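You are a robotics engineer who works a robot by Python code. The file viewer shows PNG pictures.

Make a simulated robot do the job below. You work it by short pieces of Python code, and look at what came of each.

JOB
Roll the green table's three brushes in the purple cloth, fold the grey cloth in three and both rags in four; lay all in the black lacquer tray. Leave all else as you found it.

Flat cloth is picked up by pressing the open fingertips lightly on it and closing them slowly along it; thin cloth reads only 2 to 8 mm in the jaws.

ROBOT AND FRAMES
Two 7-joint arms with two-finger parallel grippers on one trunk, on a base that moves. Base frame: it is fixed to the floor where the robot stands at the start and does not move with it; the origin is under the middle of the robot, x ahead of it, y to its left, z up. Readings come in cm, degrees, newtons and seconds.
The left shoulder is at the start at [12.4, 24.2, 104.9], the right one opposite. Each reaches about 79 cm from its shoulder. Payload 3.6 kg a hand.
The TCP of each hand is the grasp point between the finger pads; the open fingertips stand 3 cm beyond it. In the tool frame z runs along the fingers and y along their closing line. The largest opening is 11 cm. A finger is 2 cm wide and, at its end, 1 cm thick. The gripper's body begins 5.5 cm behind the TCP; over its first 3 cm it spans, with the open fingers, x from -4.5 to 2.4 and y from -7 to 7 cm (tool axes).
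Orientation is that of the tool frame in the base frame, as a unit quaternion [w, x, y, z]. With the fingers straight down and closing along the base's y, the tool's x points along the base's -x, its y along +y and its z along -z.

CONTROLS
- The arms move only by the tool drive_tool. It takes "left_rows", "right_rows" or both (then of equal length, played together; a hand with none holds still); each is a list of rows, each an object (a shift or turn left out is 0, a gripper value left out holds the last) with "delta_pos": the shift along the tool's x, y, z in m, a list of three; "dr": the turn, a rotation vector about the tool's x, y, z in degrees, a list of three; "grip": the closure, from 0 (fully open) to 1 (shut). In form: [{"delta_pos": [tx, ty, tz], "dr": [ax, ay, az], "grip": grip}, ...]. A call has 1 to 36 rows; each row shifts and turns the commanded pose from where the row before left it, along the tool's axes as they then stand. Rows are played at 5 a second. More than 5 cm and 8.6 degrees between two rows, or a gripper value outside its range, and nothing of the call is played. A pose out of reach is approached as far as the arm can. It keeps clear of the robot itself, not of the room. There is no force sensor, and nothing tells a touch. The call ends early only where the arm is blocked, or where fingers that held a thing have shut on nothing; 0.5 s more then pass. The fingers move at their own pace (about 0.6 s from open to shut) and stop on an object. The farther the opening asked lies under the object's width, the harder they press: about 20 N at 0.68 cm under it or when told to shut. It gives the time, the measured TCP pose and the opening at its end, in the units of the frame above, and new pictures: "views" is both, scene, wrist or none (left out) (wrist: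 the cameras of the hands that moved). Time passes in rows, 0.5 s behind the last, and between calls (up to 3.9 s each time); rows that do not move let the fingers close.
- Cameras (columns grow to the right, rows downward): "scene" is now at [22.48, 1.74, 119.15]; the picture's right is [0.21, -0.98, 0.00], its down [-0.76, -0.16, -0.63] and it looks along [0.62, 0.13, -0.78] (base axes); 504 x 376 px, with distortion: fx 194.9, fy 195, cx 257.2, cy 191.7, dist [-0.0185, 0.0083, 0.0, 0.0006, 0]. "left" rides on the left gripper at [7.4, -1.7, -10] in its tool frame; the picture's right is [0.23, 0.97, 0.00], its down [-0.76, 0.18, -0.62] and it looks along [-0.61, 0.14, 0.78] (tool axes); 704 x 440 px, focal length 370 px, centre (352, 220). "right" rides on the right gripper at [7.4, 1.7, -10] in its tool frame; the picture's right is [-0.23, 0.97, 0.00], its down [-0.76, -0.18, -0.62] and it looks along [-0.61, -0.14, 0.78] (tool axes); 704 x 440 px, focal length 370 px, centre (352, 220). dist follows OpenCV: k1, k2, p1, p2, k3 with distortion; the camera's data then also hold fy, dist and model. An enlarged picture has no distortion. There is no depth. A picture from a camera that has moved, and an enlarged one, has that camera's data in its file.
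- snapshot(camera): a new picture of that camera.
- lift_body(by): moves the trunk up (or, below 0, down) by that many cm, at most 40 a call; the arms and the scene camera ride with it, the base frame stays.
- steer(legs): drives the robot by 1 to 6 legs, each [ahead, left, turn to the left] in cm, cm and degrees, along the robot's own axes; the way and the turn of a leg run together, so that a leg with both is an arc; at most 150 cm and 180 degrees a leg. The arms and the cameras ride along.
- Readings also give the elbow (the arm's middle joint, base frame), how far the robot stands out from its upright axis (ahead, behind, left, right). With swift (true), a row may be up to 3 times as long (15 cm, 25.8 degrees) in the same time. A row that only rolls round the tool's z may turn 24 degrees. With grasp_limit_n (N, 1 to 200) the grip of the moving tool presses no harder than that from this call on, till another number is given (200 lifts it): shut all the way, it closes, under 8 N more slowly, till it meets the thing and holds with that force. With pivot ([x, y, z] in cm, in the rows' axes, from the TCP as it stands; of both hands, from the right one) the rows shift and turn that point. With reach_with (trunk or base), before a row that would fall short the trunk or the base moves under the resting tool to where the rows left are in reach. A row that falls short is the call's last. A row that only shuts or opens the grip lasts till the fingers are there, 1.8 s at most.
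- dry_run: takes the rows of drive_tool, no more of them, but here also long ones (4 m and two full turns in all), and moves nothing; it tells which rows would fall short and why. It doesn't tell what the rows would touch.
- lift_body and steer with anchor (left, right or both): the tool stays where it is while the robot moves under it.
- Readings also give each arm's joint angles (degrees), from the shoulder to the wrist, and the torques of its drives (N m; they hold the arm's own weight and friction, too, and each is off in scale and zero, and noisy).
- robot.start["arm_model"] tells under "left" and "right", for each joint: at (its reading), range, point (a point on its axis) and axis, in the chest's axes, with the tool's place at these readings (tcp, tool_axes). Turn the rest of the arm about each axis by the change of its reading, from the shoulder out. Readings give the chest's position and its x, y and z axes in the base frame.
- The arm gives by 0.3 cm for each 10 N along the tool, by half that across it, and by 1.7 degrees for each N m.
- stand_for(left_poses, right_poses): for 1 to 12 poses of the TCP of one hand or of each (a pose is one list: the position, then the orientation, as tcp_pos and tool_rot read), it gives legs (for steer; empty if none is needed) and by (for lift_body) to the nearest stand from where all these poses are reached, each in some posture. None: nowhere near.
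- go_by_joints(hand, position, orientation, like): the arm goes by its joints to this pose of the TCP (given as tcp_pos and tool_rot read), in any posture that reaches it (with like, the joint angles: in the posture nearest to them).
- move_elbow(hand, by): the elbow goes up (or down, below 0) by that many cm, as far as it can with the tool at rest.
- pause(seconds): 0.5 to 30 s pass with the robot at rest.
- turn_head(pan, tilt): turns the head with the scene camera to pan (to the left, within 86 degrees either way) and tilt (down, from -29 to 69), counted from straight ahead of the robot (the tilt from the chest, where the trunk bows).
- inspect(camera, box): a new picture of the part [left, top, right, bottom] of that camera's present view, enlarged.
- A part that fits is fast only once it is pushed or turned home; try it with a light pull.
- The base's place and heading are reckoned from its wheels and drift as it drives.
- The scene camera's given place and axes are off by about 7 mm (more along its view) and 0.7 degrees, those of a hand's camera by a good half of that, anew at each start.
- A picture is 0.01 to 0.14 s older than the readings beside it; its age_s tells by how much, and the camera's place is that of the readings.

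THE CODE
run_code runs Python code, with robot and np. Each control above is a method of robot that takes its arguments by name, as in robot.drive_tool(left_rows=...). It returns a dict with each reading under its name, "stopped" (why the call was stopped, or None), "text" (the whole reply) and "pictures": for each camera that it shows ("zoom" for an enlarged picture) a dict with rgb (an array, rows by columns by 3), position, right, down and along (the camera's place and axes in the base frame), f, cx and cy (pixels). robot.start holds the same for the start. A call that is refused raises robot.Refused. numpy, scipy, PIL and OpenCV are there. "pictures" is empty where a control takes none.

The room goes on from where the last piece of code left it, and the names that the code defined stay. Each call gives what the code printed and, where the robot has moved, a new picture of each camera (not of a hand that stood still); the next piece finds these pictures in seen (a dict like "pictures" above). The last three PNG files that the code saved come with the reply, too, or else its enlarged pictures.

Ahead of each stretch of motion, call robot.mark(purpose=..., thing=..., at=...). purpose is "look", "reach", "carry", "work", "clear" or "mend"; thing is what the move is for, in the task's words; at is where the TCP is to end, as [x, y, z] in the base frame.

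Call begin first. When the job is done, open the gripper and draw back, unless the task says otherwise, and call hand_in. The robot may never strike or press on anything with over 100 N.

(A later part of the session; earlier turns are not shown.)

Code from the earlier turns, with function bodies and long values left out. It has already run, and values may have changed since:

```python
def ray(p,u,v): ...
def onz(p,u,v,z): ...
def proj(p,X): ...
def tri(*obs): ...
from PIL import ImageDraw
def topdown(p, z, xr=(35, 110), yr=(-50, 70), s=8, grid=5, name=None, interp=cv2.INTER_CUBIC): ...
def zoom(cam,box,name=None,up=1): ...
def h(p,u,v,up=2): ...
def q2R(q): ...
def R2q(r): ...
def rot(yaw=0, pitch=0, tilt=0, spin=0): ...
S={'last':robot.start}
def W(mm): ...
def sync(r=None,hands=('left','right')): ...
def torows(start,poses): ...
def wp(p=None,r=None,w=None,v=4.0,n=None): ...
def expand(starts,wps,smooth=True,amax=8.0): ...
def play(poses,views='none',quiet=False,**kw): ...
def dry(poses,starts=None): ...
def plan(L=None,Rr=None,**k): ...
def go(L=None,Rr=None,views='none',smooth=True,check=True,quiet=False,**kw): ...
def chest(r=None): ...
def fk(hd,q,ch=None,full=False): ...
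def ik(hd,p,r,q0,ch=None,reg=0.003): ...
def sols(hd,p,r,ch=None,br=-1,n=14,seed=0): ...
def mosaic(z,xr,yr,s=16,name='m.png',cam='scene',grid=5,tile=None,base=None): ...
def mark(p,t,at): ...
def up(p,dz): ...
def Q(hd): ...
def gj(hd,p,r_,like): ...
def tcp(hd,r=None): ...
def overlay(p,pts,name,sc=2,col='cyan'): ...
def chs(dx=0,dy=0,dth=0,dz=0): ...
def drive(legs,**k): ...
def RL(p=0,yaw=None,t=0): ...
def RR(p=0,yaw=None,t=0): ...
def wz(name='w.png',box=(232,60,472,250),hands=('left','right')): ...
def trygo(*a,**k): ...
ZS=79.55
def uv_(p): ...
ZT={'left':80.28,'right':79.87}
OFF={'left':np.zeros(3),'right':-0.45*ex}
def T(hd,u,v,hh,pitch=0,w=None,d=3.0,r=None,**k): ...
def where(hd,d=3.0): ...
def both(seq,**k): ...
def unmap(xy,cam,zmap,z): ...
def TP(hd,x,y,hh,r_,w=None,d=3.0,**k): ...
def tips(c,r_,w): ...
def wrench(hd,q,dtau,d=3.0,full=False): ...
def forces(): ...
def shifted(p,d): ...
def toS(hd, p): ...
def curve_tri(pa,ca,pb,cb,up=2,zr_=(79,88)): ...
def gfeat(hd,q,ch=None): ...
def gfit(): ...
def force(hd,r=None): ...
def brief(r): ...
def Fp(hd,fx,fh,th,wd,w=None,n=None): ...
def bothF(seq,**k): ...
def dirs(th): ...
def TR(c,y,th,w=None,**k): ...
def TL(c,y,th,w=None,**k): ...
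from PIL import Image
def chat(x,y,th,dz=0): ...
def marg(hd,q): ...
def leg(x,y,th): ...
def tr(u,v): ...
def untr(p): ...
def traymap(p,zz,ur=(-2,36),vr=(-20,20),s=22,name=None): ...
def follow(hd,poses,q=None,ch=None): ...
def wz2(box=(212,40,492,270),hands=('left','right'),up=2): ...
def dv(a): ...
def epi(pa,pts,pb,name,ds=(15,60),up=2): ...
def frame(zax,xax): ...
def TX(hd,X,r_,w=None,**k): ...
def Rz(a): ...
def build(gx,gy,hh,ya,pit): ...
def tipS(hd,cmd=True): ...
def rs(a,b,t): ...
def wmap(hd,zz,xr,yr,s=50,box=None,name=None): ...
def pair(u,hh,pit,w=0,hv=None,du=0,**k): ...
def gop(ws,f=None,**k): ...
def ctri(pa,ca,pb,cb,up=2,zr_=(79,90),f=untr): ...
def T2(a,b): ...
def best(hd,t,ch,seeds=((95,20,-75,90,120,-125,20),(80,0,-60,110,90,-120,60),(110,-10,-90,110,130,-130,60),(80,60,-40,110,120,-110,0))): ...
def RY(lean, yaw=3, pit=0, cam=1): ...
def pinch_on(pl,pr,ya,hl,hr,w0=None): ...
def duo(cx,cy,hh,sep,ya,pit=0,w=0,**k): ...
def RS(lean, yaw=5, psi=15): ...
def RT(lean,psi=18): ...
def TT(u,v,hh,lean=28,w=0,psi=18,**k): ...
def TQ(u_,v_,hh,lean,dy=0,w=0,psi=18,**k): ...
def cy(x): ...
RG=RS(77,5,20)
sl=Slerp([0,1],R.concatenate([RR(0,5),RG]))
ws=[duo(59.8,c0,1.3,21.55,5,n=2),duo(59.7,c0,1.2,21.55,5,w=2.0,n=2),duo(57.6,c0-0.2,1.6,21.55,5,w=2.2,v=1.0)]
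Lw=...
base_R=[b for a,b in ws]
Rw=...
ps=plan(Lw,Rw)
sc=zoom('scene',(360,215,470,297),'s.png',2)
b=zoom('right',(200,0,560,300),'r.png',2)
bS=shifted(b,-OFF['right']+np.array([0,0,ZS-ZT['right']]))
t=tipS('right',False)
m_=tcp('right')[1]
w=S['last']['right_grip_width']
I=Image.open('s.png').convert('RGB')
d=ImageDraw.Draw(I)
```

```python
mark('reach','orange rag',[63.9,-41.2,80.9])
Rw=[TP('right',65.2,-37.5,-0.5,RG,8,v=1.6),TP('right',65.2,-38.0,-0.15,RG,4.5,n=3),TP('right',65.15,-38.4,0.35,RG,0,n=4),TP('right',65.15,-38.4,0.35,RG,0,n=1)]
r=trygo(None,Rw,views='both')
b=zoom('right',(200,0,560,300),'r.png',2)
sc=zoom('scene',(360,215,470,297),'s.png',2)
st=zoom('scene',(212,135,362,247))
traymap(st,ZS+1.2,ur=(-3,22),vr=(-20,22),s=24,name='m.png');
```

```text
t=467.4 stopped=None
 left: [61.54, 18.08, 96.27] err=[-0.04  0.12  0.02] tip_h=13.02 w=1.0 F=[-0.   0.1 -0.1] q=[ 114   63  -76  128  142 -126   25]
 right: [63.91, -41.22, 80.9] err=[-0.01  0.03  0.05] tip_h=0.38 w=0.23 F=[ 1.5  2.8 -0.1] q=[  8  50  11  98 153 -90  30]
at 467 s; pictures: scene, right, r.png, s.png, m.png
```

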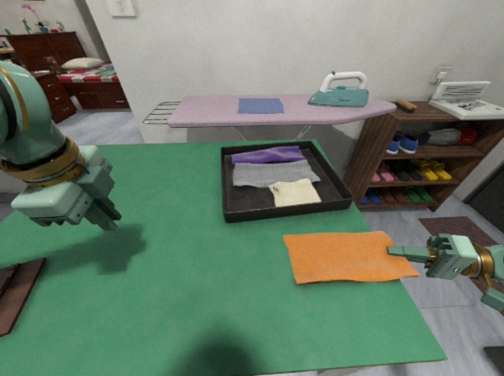

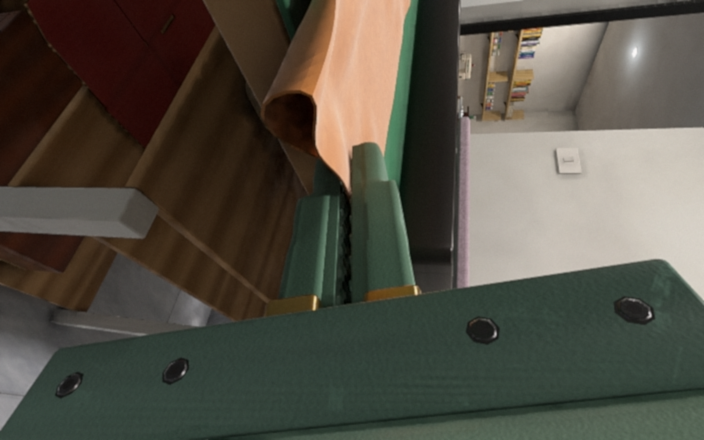

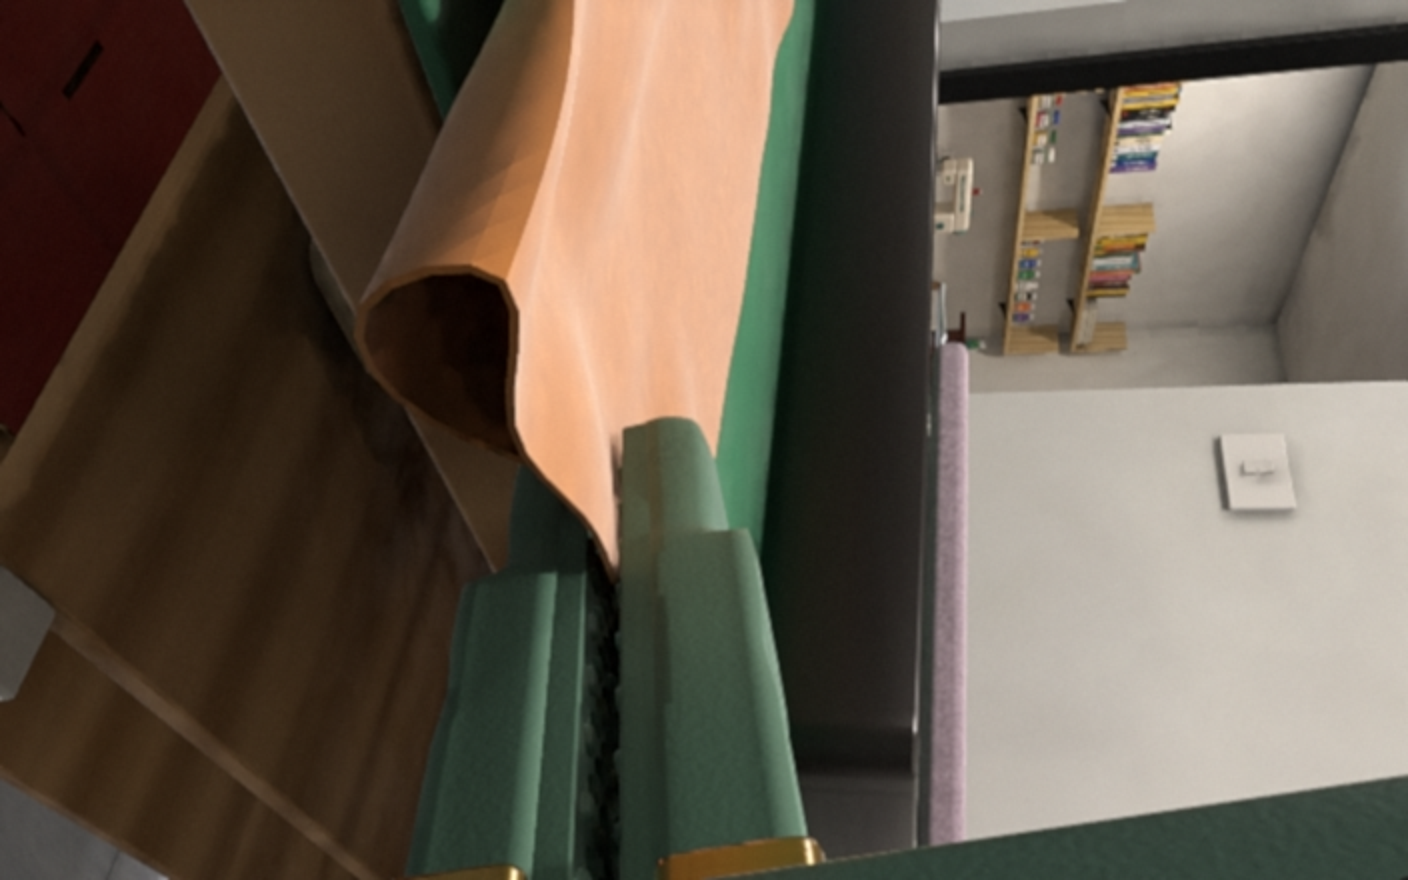

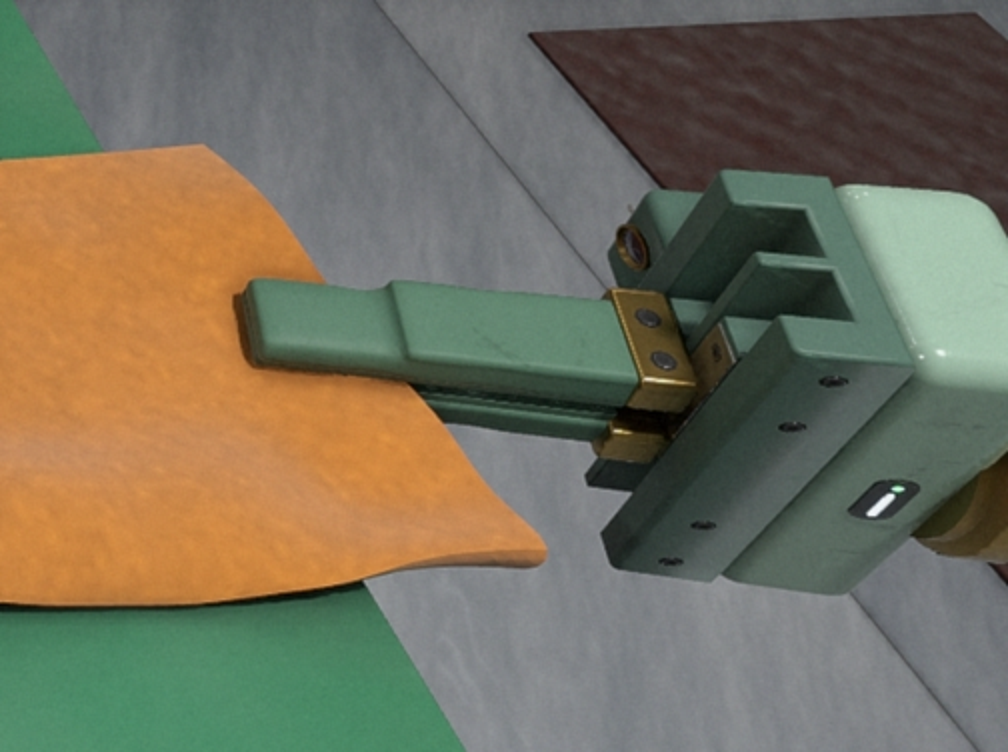

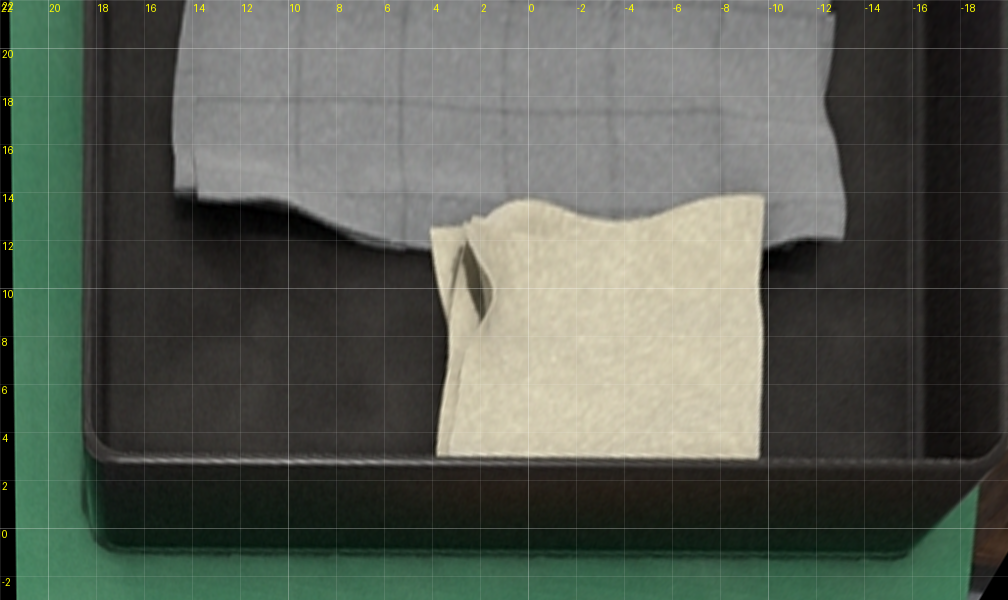

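```python
P=20
Rw=[TP('right',65.1,-38.0,3,RS(73,5,P),0,v=2.5),TP('right',64.9,-34,12,RS(55,5,P),0,v=3.5),TP('right',65.0,-26,22,RS(35,4,P),0,v=3.5),TP('right',69,-17,29.5,RS(27,2,P),0,v=3.5),TQ(5,12,30,26,-10,psi=P,v=3.2),TQ(6.9,15.4,28.5,26,-12,psi=P,v=1.5),TQ(7.0,15.2,26.8,26,-12,psi=P,n=2),TQ(7.0,13.6,23.4,26,-11,psi=P,v=1.4),TQ(6.9,5.5,15.9,28,-5,psi=P,v=2),TQ(6.7,-1.3,10.0,28,0,psi=P,v=1.8)]
ps=plan(None,Rw);o=follow('right',ps['right']);t=dry(ps);print(len(o),min(marg('right',q).min() for q,e in o).round(0),max(e for q,e in o),t)
mark('carry','orange rag',Rw[5]['p'])
r=go(None,Rw[:6],views='scene')
sc=zoom('scene',(190,70,380,250),'s.png',2)
```

```text
40 12.0 0.003255678707504878 every row is in reach
t=473.0 stopped=None
 left: [61.55, 18.1, 96.26] err=[-0.03  0.14  0.01] tip_h=13.01 w=1.0 F=[ 0.  -0.  -0.6] q=[ 114   63  -76  128  142 -126   25]
 right: [78.75, -1.98, 110.8] err=[ 0.09  0.03 -0.1 ] tip_h=28.40 w=0.23 F=[ 0.7  0.4 -0.1] q=[ 116    2  -58   69  113 -113  109]
at 474 s; pictures: scene, right, s.png
```

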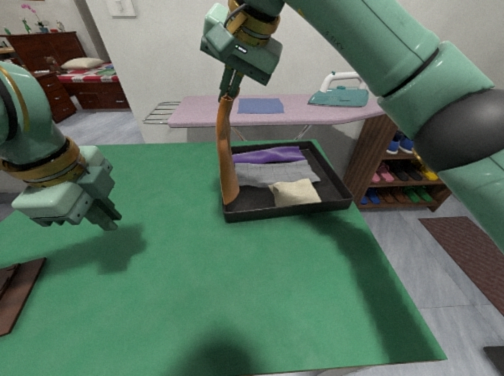

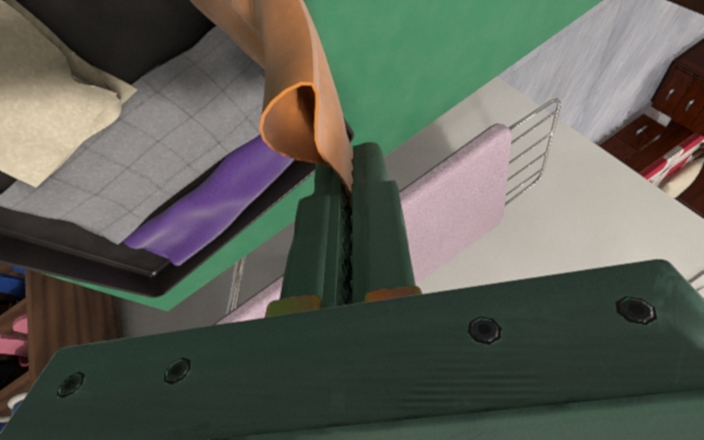

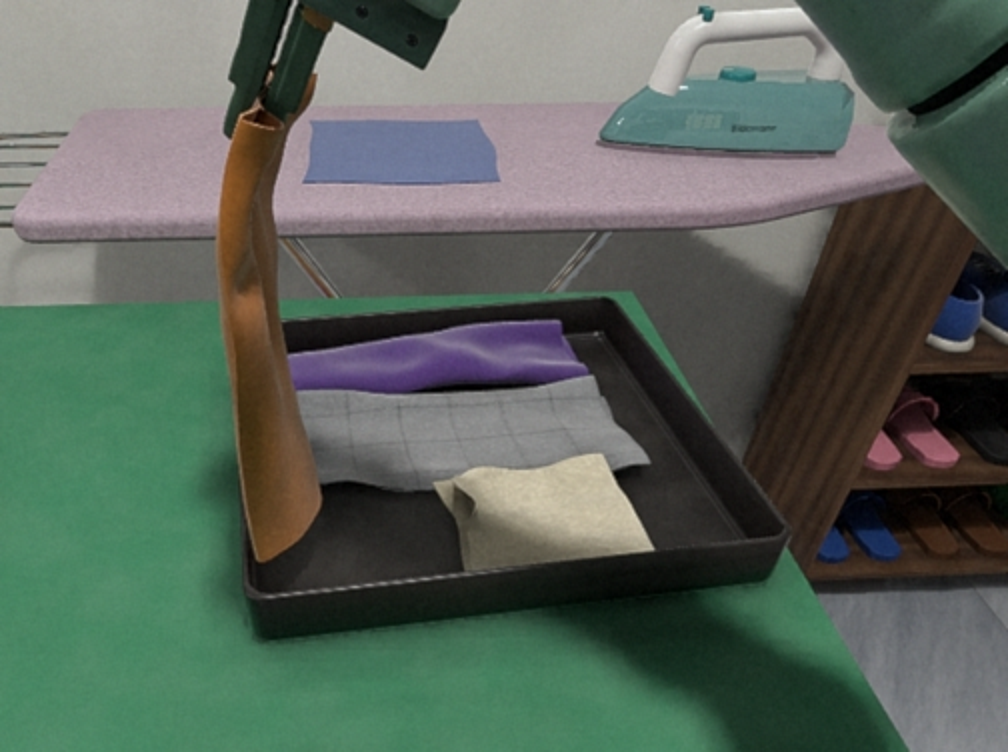

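```python
for nm,uv in dict(near=(262,562),mid=(302,535),far=(320,490)).items():
    print(nm,[untr(onz(*h(sc,*uv),ZS+z)).round(1).tolist() for z in (5,5.7,6.4)])
print('rim corner',untr(onz(*h(sc,250,590),83.6)).round(1),untr(onz(*h(sc,244,520),83.6)).round(1))
```

```text
near [[2.3, 17.0], [1.6, 17.0], [0.9, 16.9]]
mid [[4.3, 14.4], [3.6, 14.4], [2.9, 14.4]]
far [[8.5, 12.8], [7.7, 12.9], [6.9, 12.9]]
rim corner [ 1.  17.9] [ 7.4 18.1]
at 474 s; pictures: none, as the robot has not moved
```

```python
Rw=[TQ(7.0,16.3,26.6,26,7,psi=P,n=4),TQ(7.0,15.6,23.8,26,8,psi=P,v=1.2),TQ(6.9,6.5,15.9,28,4,psi=P,v=1.9),TQ(6.7,-1.3,10.0,28,0,psi=P,v=1.8)]
ps=plan(None,Rw);o=follow('right',ps['right']);t=dry(ps);print(len(o),min(marg('right',q).min() for q,e in o).round(0),max(e for q,e in o),t)
mark('work','orange rag',Rw[-1]['p'])
r=go(None,Rw,views='both')
sc=zoom('scene',(212,145,322,227),'s.png',2)
traymap(sc,ZS+1.0,ur=(-2,22),vr=(-10,22),s=30,name='m.png');
```

```text
20 23.0 0.00028414045884816796 every row is in reach
t=478.8 stopped=None
 left: [61.55, 18.1, 96.26] err=[-0.03  0.14  0.01] tip_h=13.01 w=1.0 F=[-0.4  0.6 -0.2] q=[ 114   63  -76  128  142 -126   25]
 right: [81.74, -18.82, 92.3] err=[ 0.03 -0.05 -0.06] tip_h=9.93 w=0.23 F=[-0.3 -0.1 -0.3] q=[  83   28  -45   88  106 -105   77]
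at 479 s; pictures: scene, right, s.png, m.png
```

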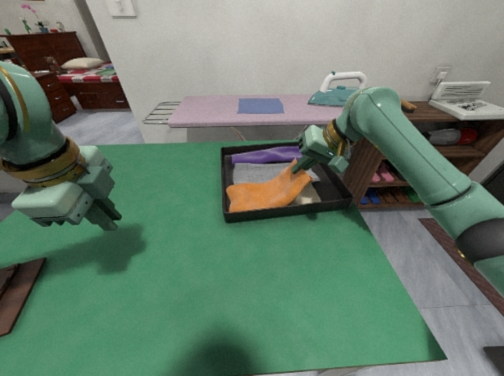

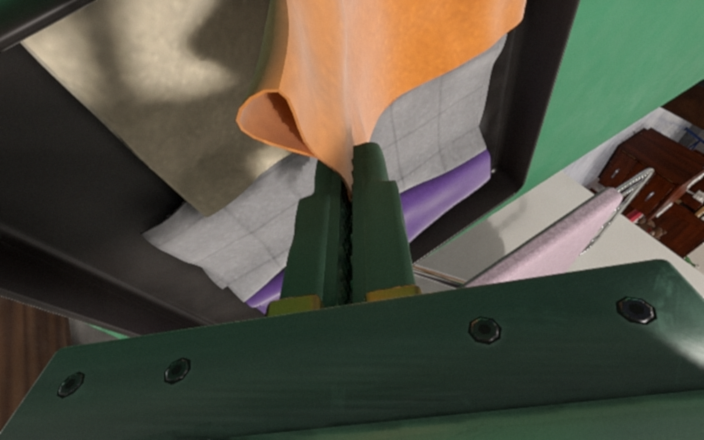

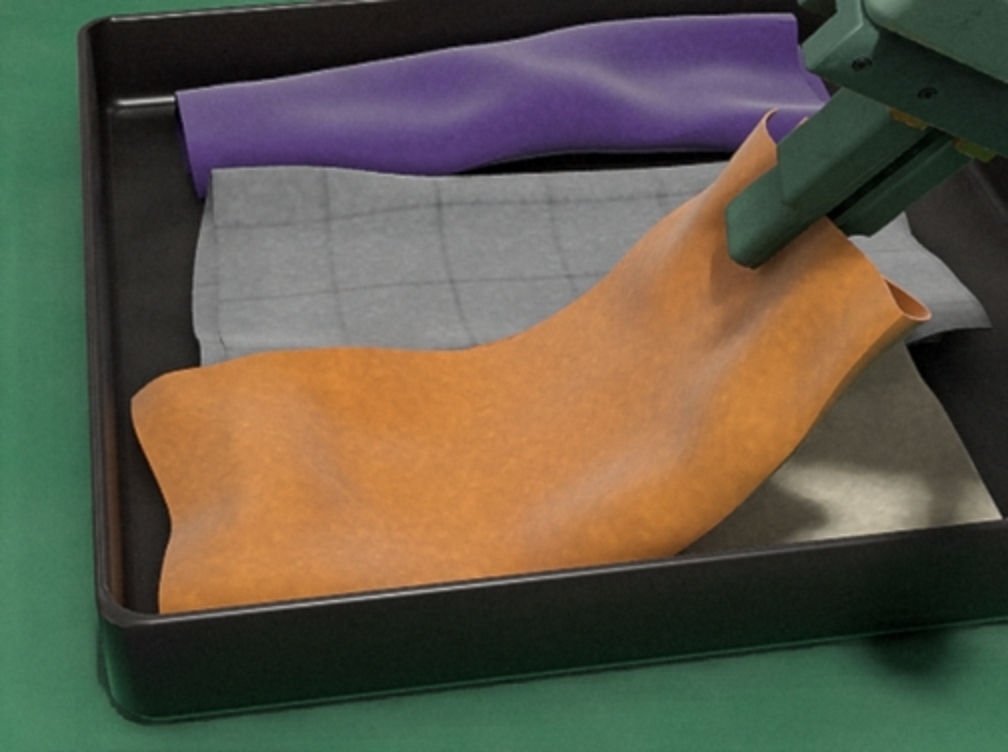

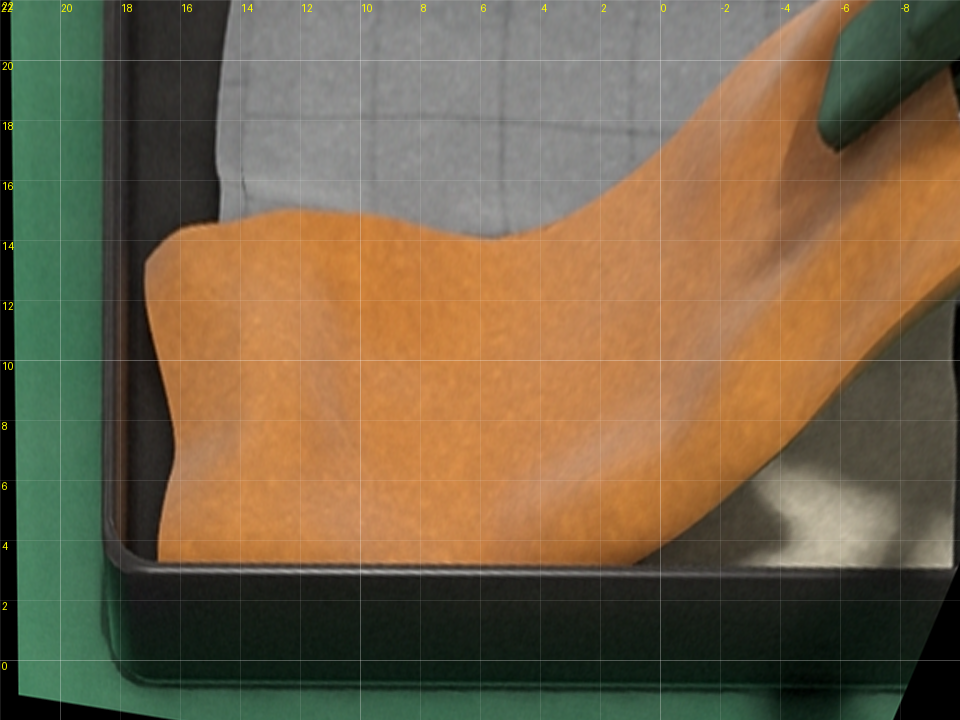

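```python
b=toS('right',zoom('right',(430,0,590,100),'r.png',2))
s2=zoom('scene',(215,170,270,211),'s.png',2)
lf=zoom('left',(420,230,704,400),'l.png',1)
```

```text
at 479 s; pictures: r.png, s.png, l.png
```

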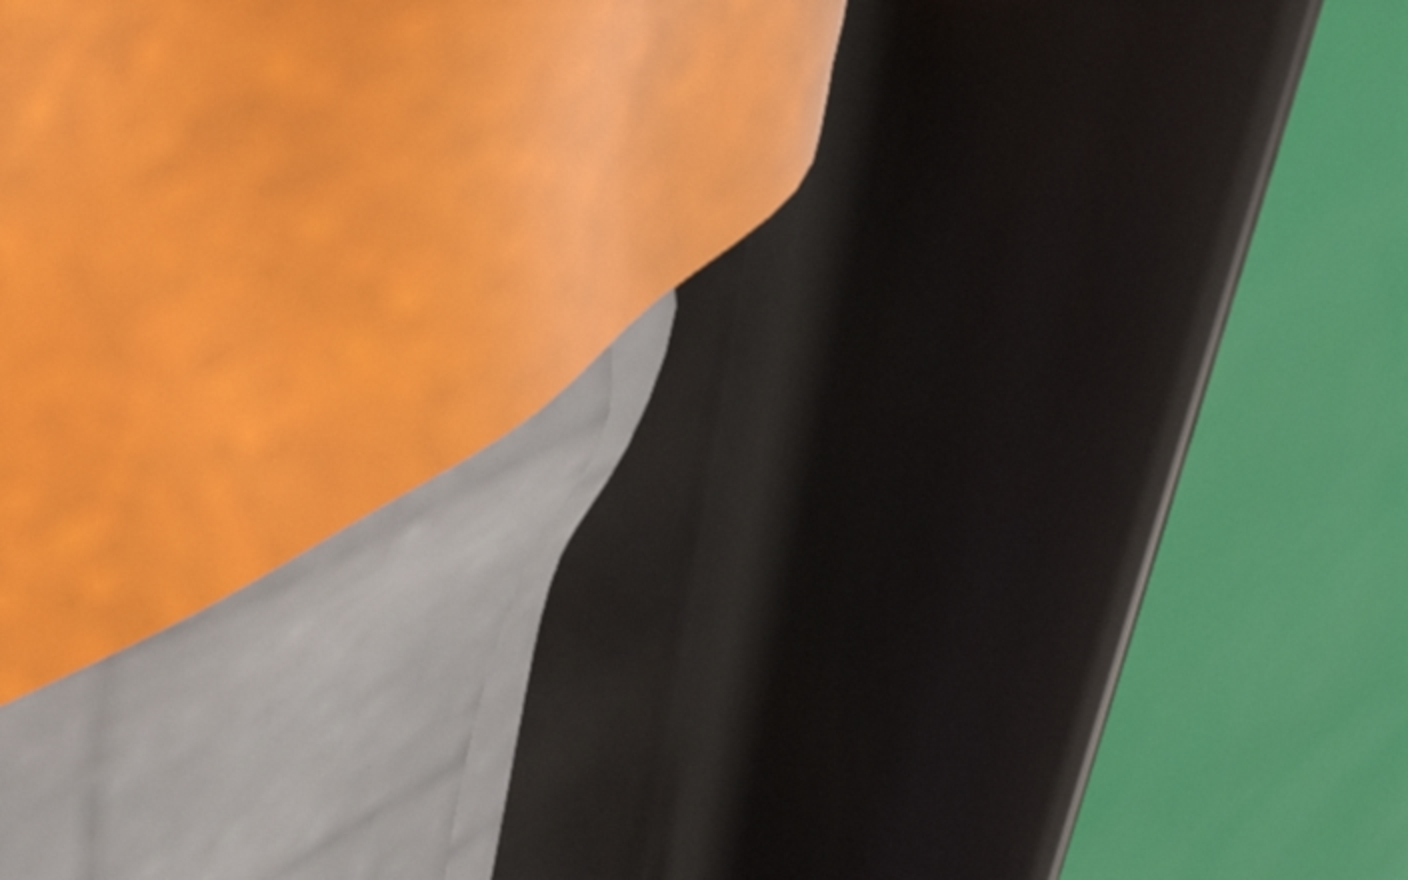

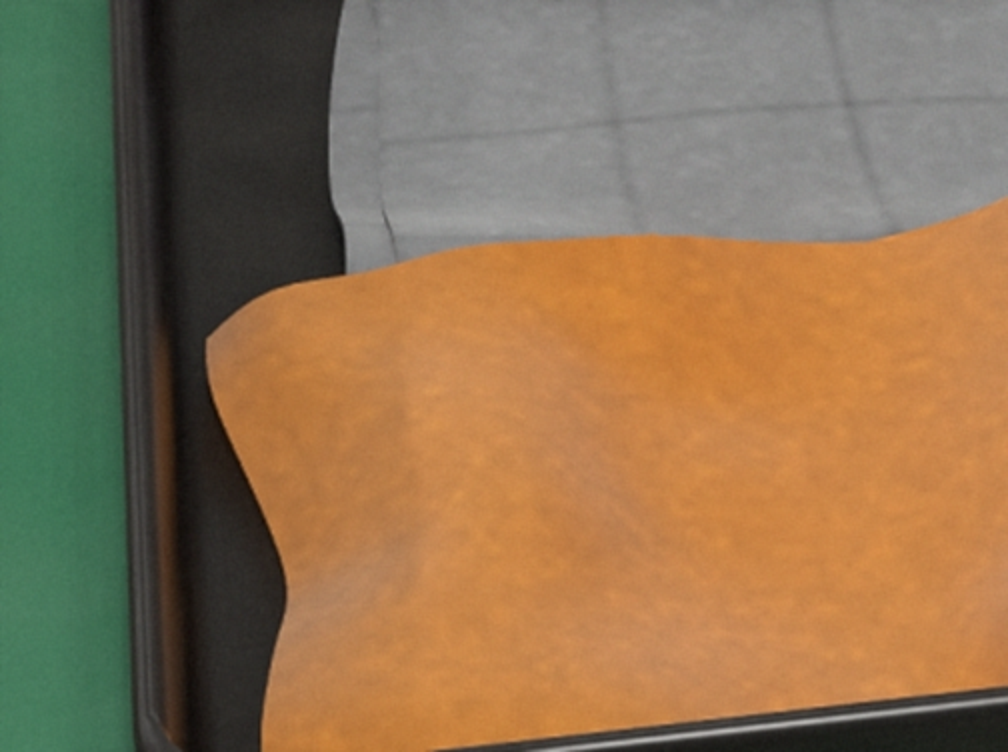

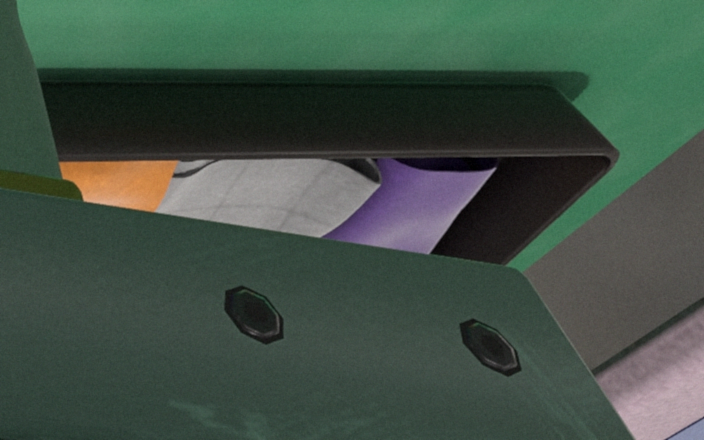

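```python
Rw=[TQ(6.7,-2.8,9.6,28,0,psi=P,v=0.8),TQ(6.8,0.0,10.6,14,0,psi=P,v=1.6),TQ(7.0,3.9,10.2,-4,0,psi=P,v=1.6),TQ(7.1,8.2,6.5,-17,0,psi=P,v=1.6),TQ(7.1,11.0,3.7,-24,0,psi=P,v=1.2),TQ(7.1,12.7,2.6,-28,0,psi=P,v=0.9)]
ps=plan(None,Rw);o=follow('right',ps['right']);t=dry(ps);print(len(o),min(marg('right',q).min() for q,e in o).round(0),max(e for q,e in o),t)
mark('work','orange rag',Rw[-1]['p'])
r=go(None,Rw,views='both')
b=toS('right',robot.snapshot(camera='right')['pictures']['right'])
traymap(b,ZS+1.4,ur=(-2,22),vr=(-10,22),s=30,name='m.png');
sc=zoom('scene',(212,145,322,227),'s.png',2)
```

```text
19 8.0 0.0003718083324131831 every row is in reach
t=483.0 stopped=None
 left: [61.55, 18.13, 96.25] err=[-0.03  0.17 -0.  ] tip_h=13.00 w=1.0 F=[0.1 0.1 0. ] q=[ 114   63  -76  128  142 -126   25]
 right: [79.14, -2.29, 84.86] err=[-0.02  0.02 -0.1 ] tip_h=2.50 w=0.23 F=[-0.1  0.9 -0.3] q=[  98  -15  -84   54   93 -131   98]
at 483 s; pictures: scene, right, m.png, s.png
```

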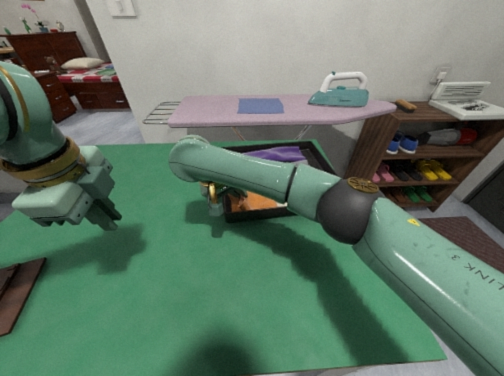

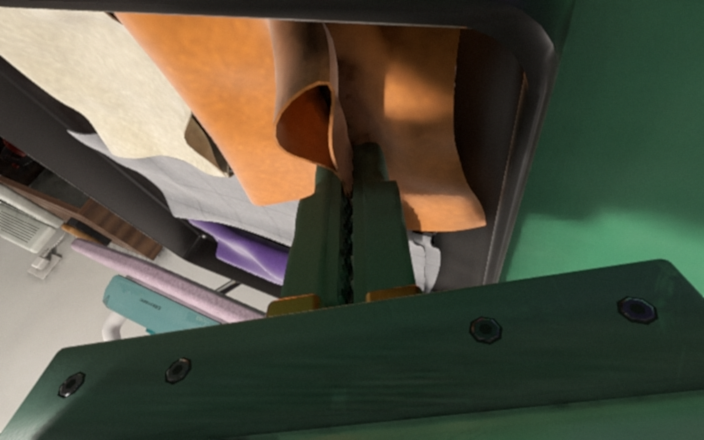

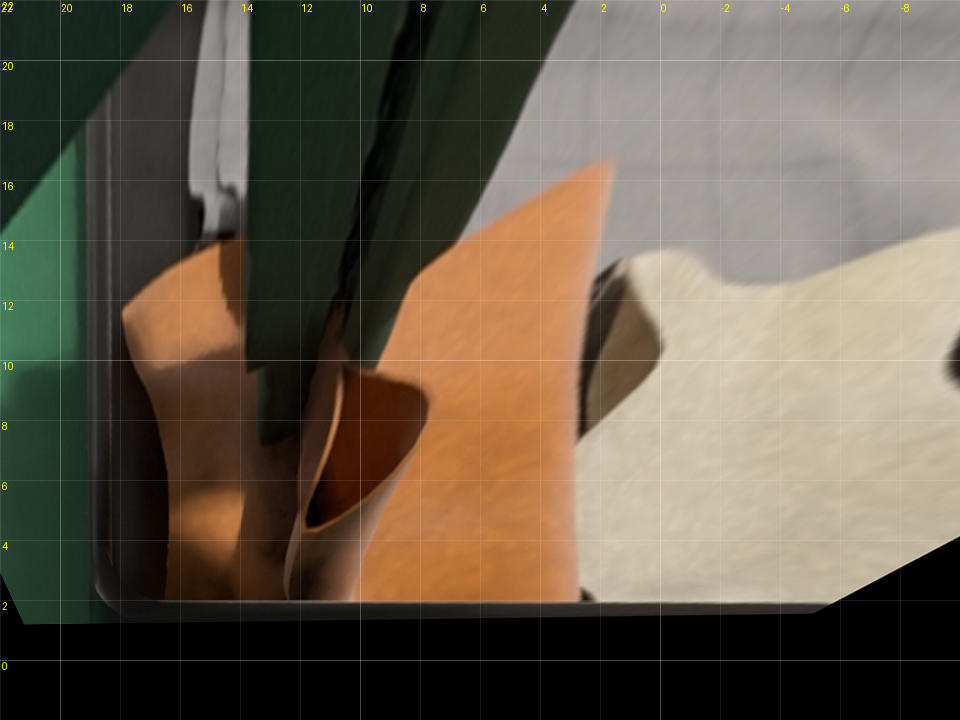

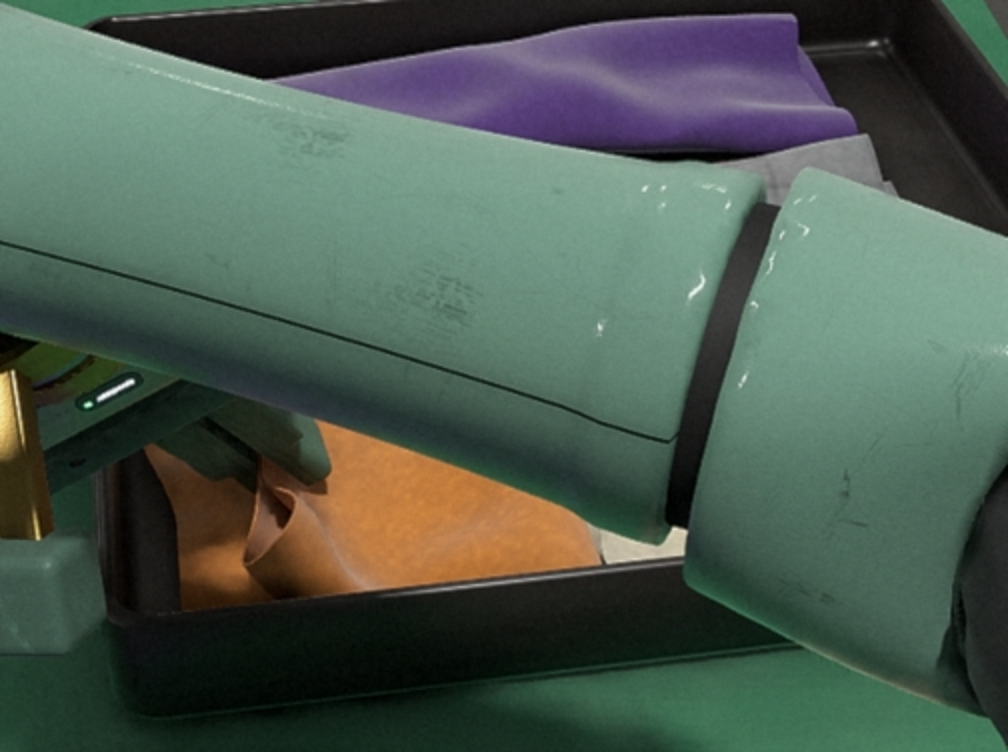

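```python
Rw=[TQ(7.1,13.8,2.5,-28,0,psi=P,n=2),TQ(7.1,13.9,2.8,-26,0,w=1.7,psi=P,n=2),TQ(7.0,15.3,3.2,-14,0,w=1.8,psi=P,n=2),TQ(6.0,16.3,6.5,-8,0,w=1.8,psi=P,v=1.8),TQ(4.5,7,13,4,0,w=0,psi=16,v=3.5)]
ps=plan(None,Rw);o=follow('right',ps['right']);t=dry(ps);print(len(o),min(marg('right',q).min() for q,e in o).round(0),max(e for q,e in o),t)
mark('clear','orange rag',Rw[-1]['p'])
r=trygo(None,Rw,views='both')
b=toS('right',zoom('right',(200,0,560,225),'r.png',2))
sc=zoom('scene',(212,145,322,227),'s.png',2)
traymap(sc,ZS+2,ur=(-2,22),vr=(-12,22),s=30,name='m.png');
```

```text
12 5.0 0.0003328694351197974 every row is in reach
t=486.0 stopped=None
 left: [61.55, 18.13, 96.24] err=[-0.03  0.17 -0.01] tip_h=12.99 w=1.0 F=[-0.   0.6 -1. ] q=[ 114   63  -76  128  142 -126   24]
 right: [78.12, -9.83, 95.71] err=[ 0.05  0.02 -0.04] tip_h=12.96 w=0.0 F=[ 0.3  0.  -0.2] q=[ 102   12  -65   83  114 -126  101]
at 486 s; pictures: scene, right, r.png, s.png, m.png
```

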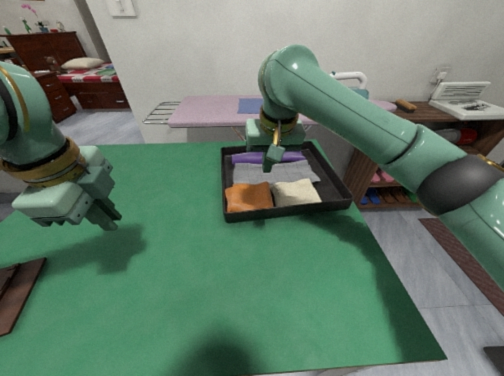

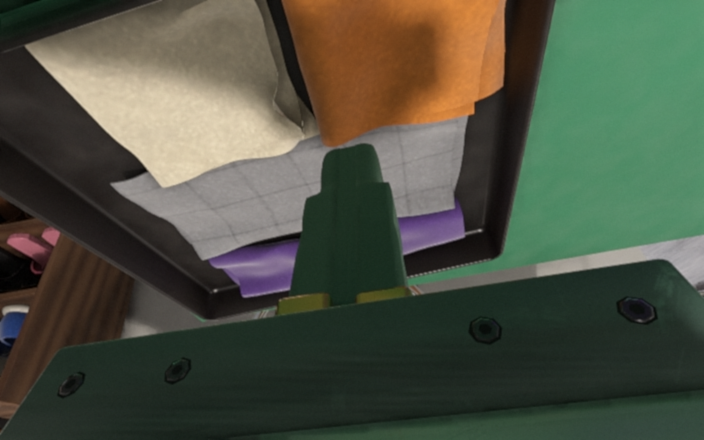

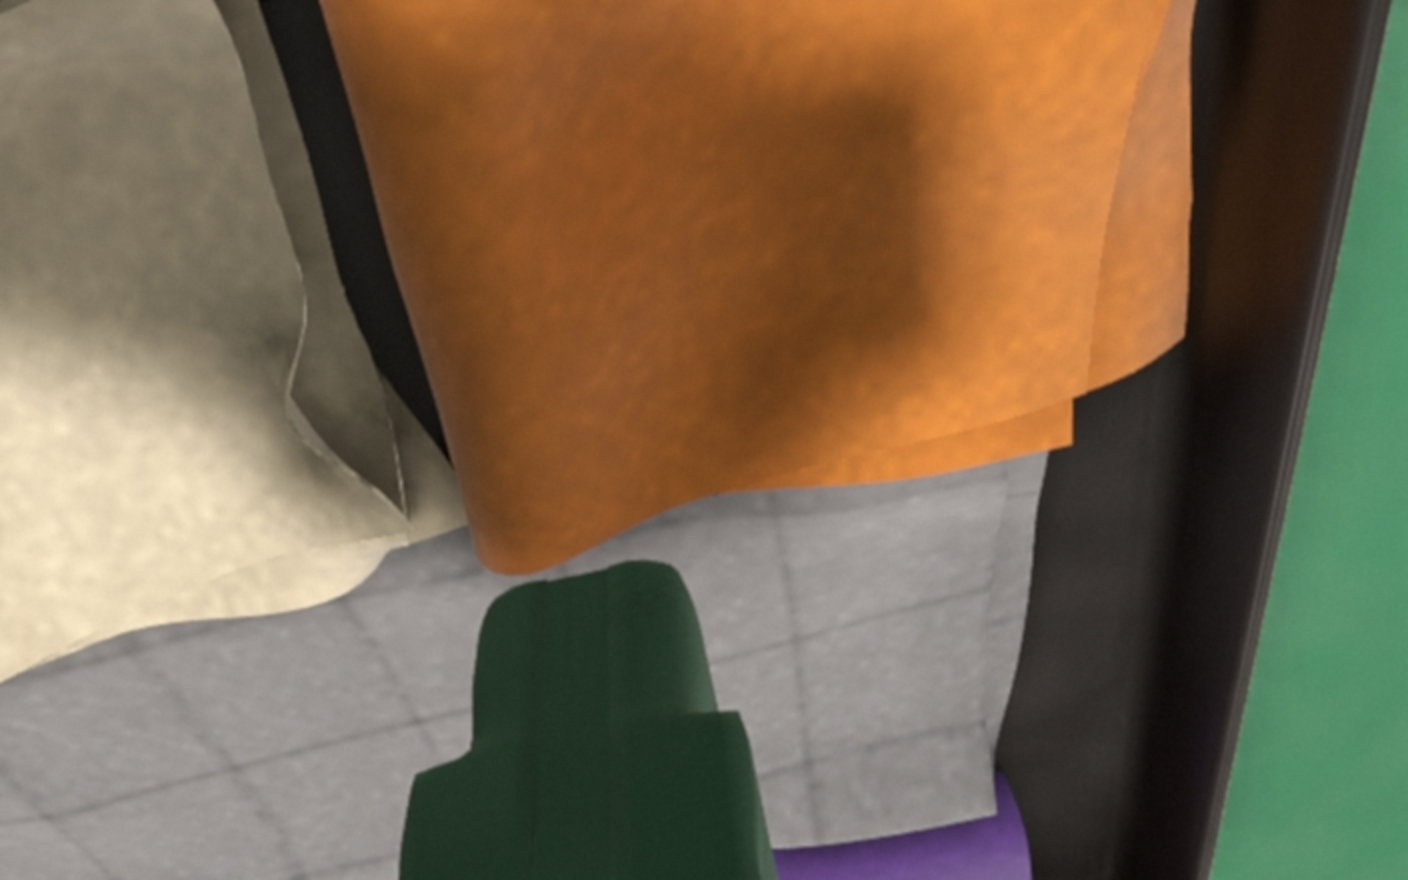

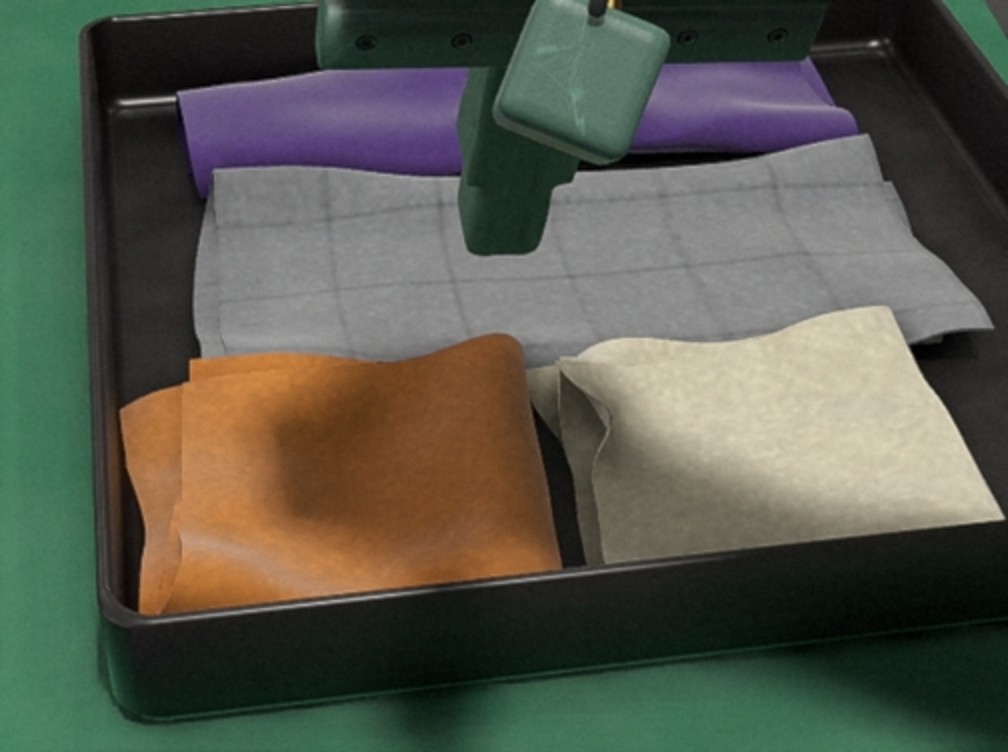

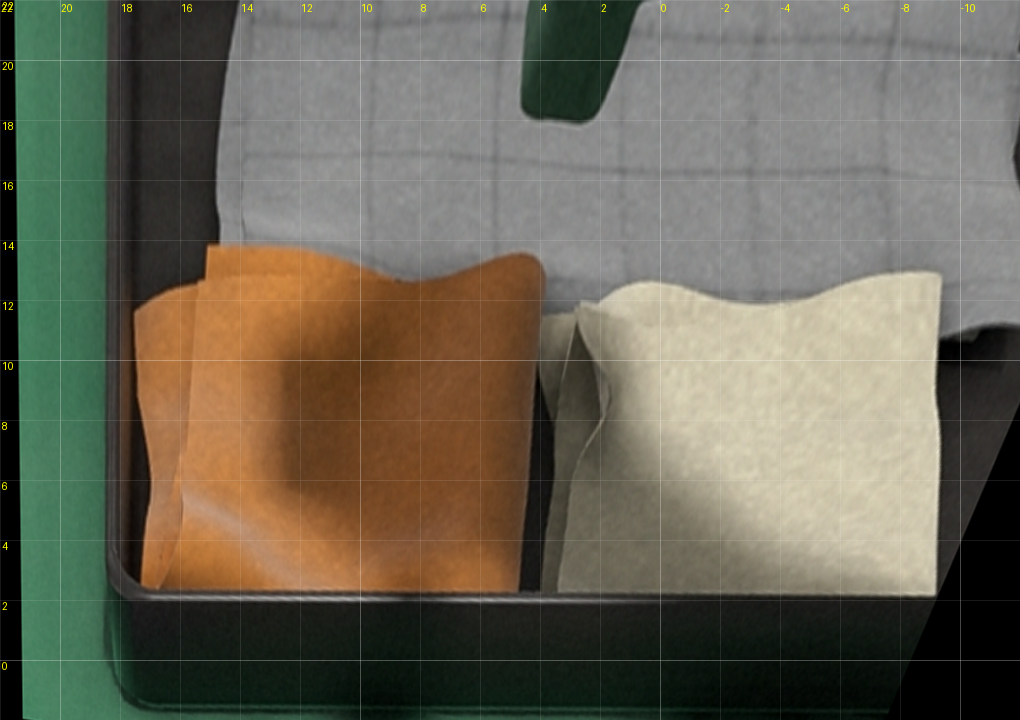

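```python
print('loop',T2(h(sc,505,335),h(b,515,575)))
print('top corner',T2(h(sc,190,360),h(b,1072,444)),'bottom corner',T2(h(sc,120,410),h(b,1186,338)))
print('cream wave',T2(h(sc,610,420),h(b,288,398)),'cream corner',T2(h(sc,558,358),h(b,408,540)))
fb=toS('right',robot.snapshot(camera='right')['pictures']['right'])
print('cream fold corner',T2(h(sc,888,307),(fb,163,187)))
lf=toS('left',zoom('left',(420,230,704,400),'l.png',2))
```

```text
loop (array([12.46,  4.71,  2.9 ]), [0.26, 0.26])
top corner (array([12.17, 15.15,  3.55]), [0.21, 0.21]) bottom corner (array([11.69, 17.6 ,  2.16]), [0.22, 0.22])
cream wave (array([7.74, 2.18, 2.73]), [0.21, 0.21]) cream corner (array([11.56,  2.99,  2.32]), [0.19, 0.19])
cream fold corner (array([13.45, -9.7 ,  1.41]), [0.03, 0.03])
at 486 s; pictures: l.png
```

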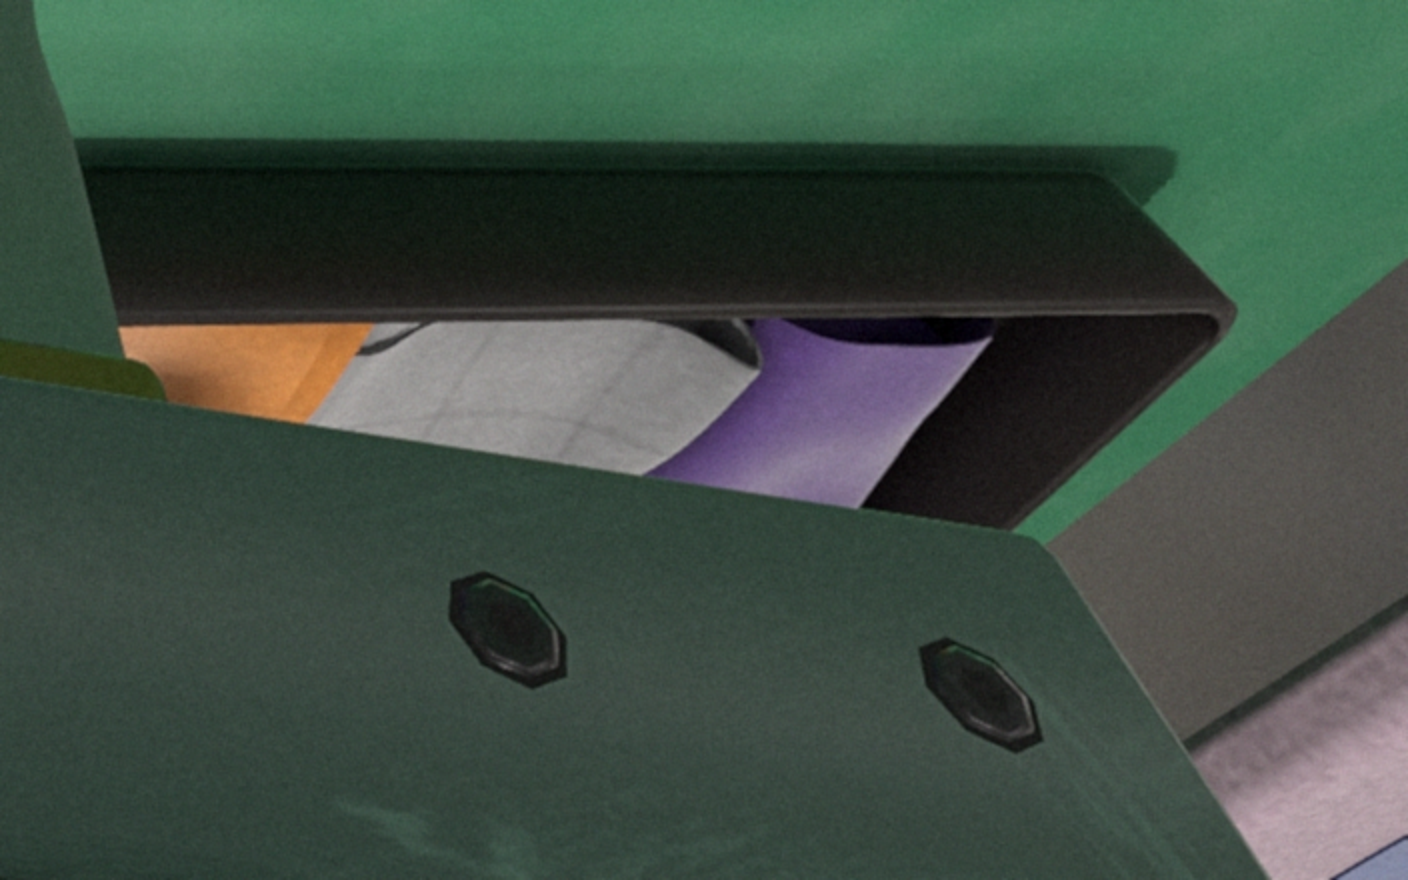

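```python
Rw=[TQ(10.0,10.5,5.5,0,0,w=8.5,psi=10,v=2.5,n=4),TQ(10.2,10.5,1.4,0,0,w=8.5,psi=10,v=1.0)]
mark('work','orange rag',Rw[-1]['p'])
r=go(None,Rw)
Rw=[TQ(9.6,10.5,4.6,0,0,w=8.5,psi=10,v=1.8),TQ(3.6,10.6,4.8,0,0,w=8.5,psi=6,v=2.5),TQ(3.0,10.7,1.45,0,0,w=8.5,psi=6,v=1.0)]
mark('work','orange rag',Rw[-1]['p'])
r=go(None,Rw,views='both')
```

```text
t=488.4 stopped=None
 left: [61.55, 18.11, 96.25] err=[-0.03  0.15 -0.  ] tip_h=13.00 w=1.0 F=[-0.1  0.2  0.2] q=[ 114   63  -76  128  142 -126   25]
 right: [83.35, -5.17, 84.17] err=[ 0.02 -0.03 -0.05] tip_h=1.34 w=8.53 F=[-0.2  0.4  0.3] q=[  94   -6  -65   49   94 -114   78]
t=490.8 stopped=None
 left: [61.55, 18.1, 96.26] err=[-0.03  0.14  0.01] tip_h=13.01 w=1.0 F=[-0.3  0.3  0.1] q=[ 114   63  -76  128  142 -126   25]
 right: [76.43, -6.16, 84.28] err=[ 0.02  0.02 -0.02] tip_h=1.43 w=8.53 F=[-0.2  0.2  1.1] q=[  91    3  -69   73  108 -126   99]
at 491 s; pictures: scene, right
```

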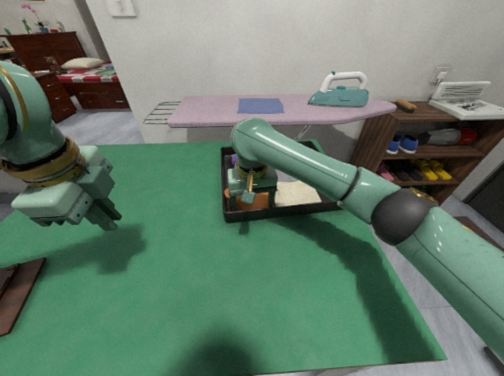

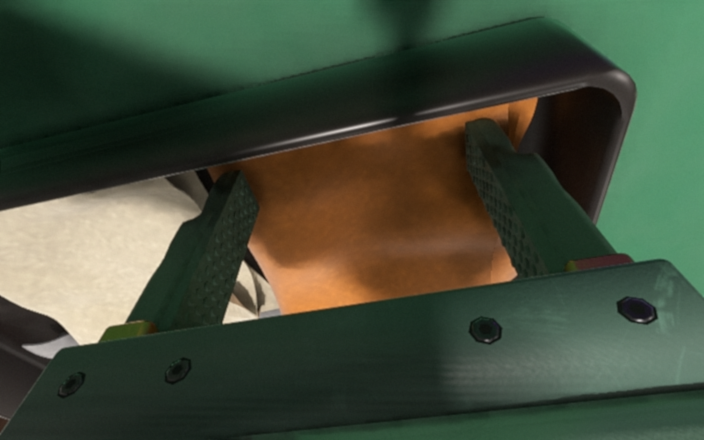

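```python
Rw=[TQ(3.0,10.6,7,0,0,w=8.5,psi=6,v=2.5),TP('right',71,-15,16,rot(8,10,0,0),10),TP('right',64,-31,17,rot(5,12,0,0),11)]
Lw=[TP('left',62,18,13,RL(8,5),4),TP('left',62,18,13,RL(8,5),8),TP('left',62,18,13,RL(8,5),11)]
mark('clear','black lacquer tray',Rw[-1]['p'])
r=go(Lw,Rw,views='both')
sc=zoom('scene',(212,130,362,242),'s.png',2)
m=mosaic(ZS+2,(68,118),(-40,12),s=18,name='m.png',tile=80)
```

```text
t=494.5 stopped=None
 left: [61.51, 17.88, 96.26] err=[-0.07 -0.08  0.01] tip_h=13.01 w=11.0 F=[-0.3  0.8 -0.8] q=[ 114   62  -76  128  142 -126   25]
 right: [62.91, -31.09, 99.82] err=[-0.02 -0.01  0.02] tip_h=17.01 w=10.84 F=[-1.  -1.5  0.7] q=[ 112   56  -66  127  148 -134  118]
at 495 s; pictures: scene, right, left, s.png, m.png
```

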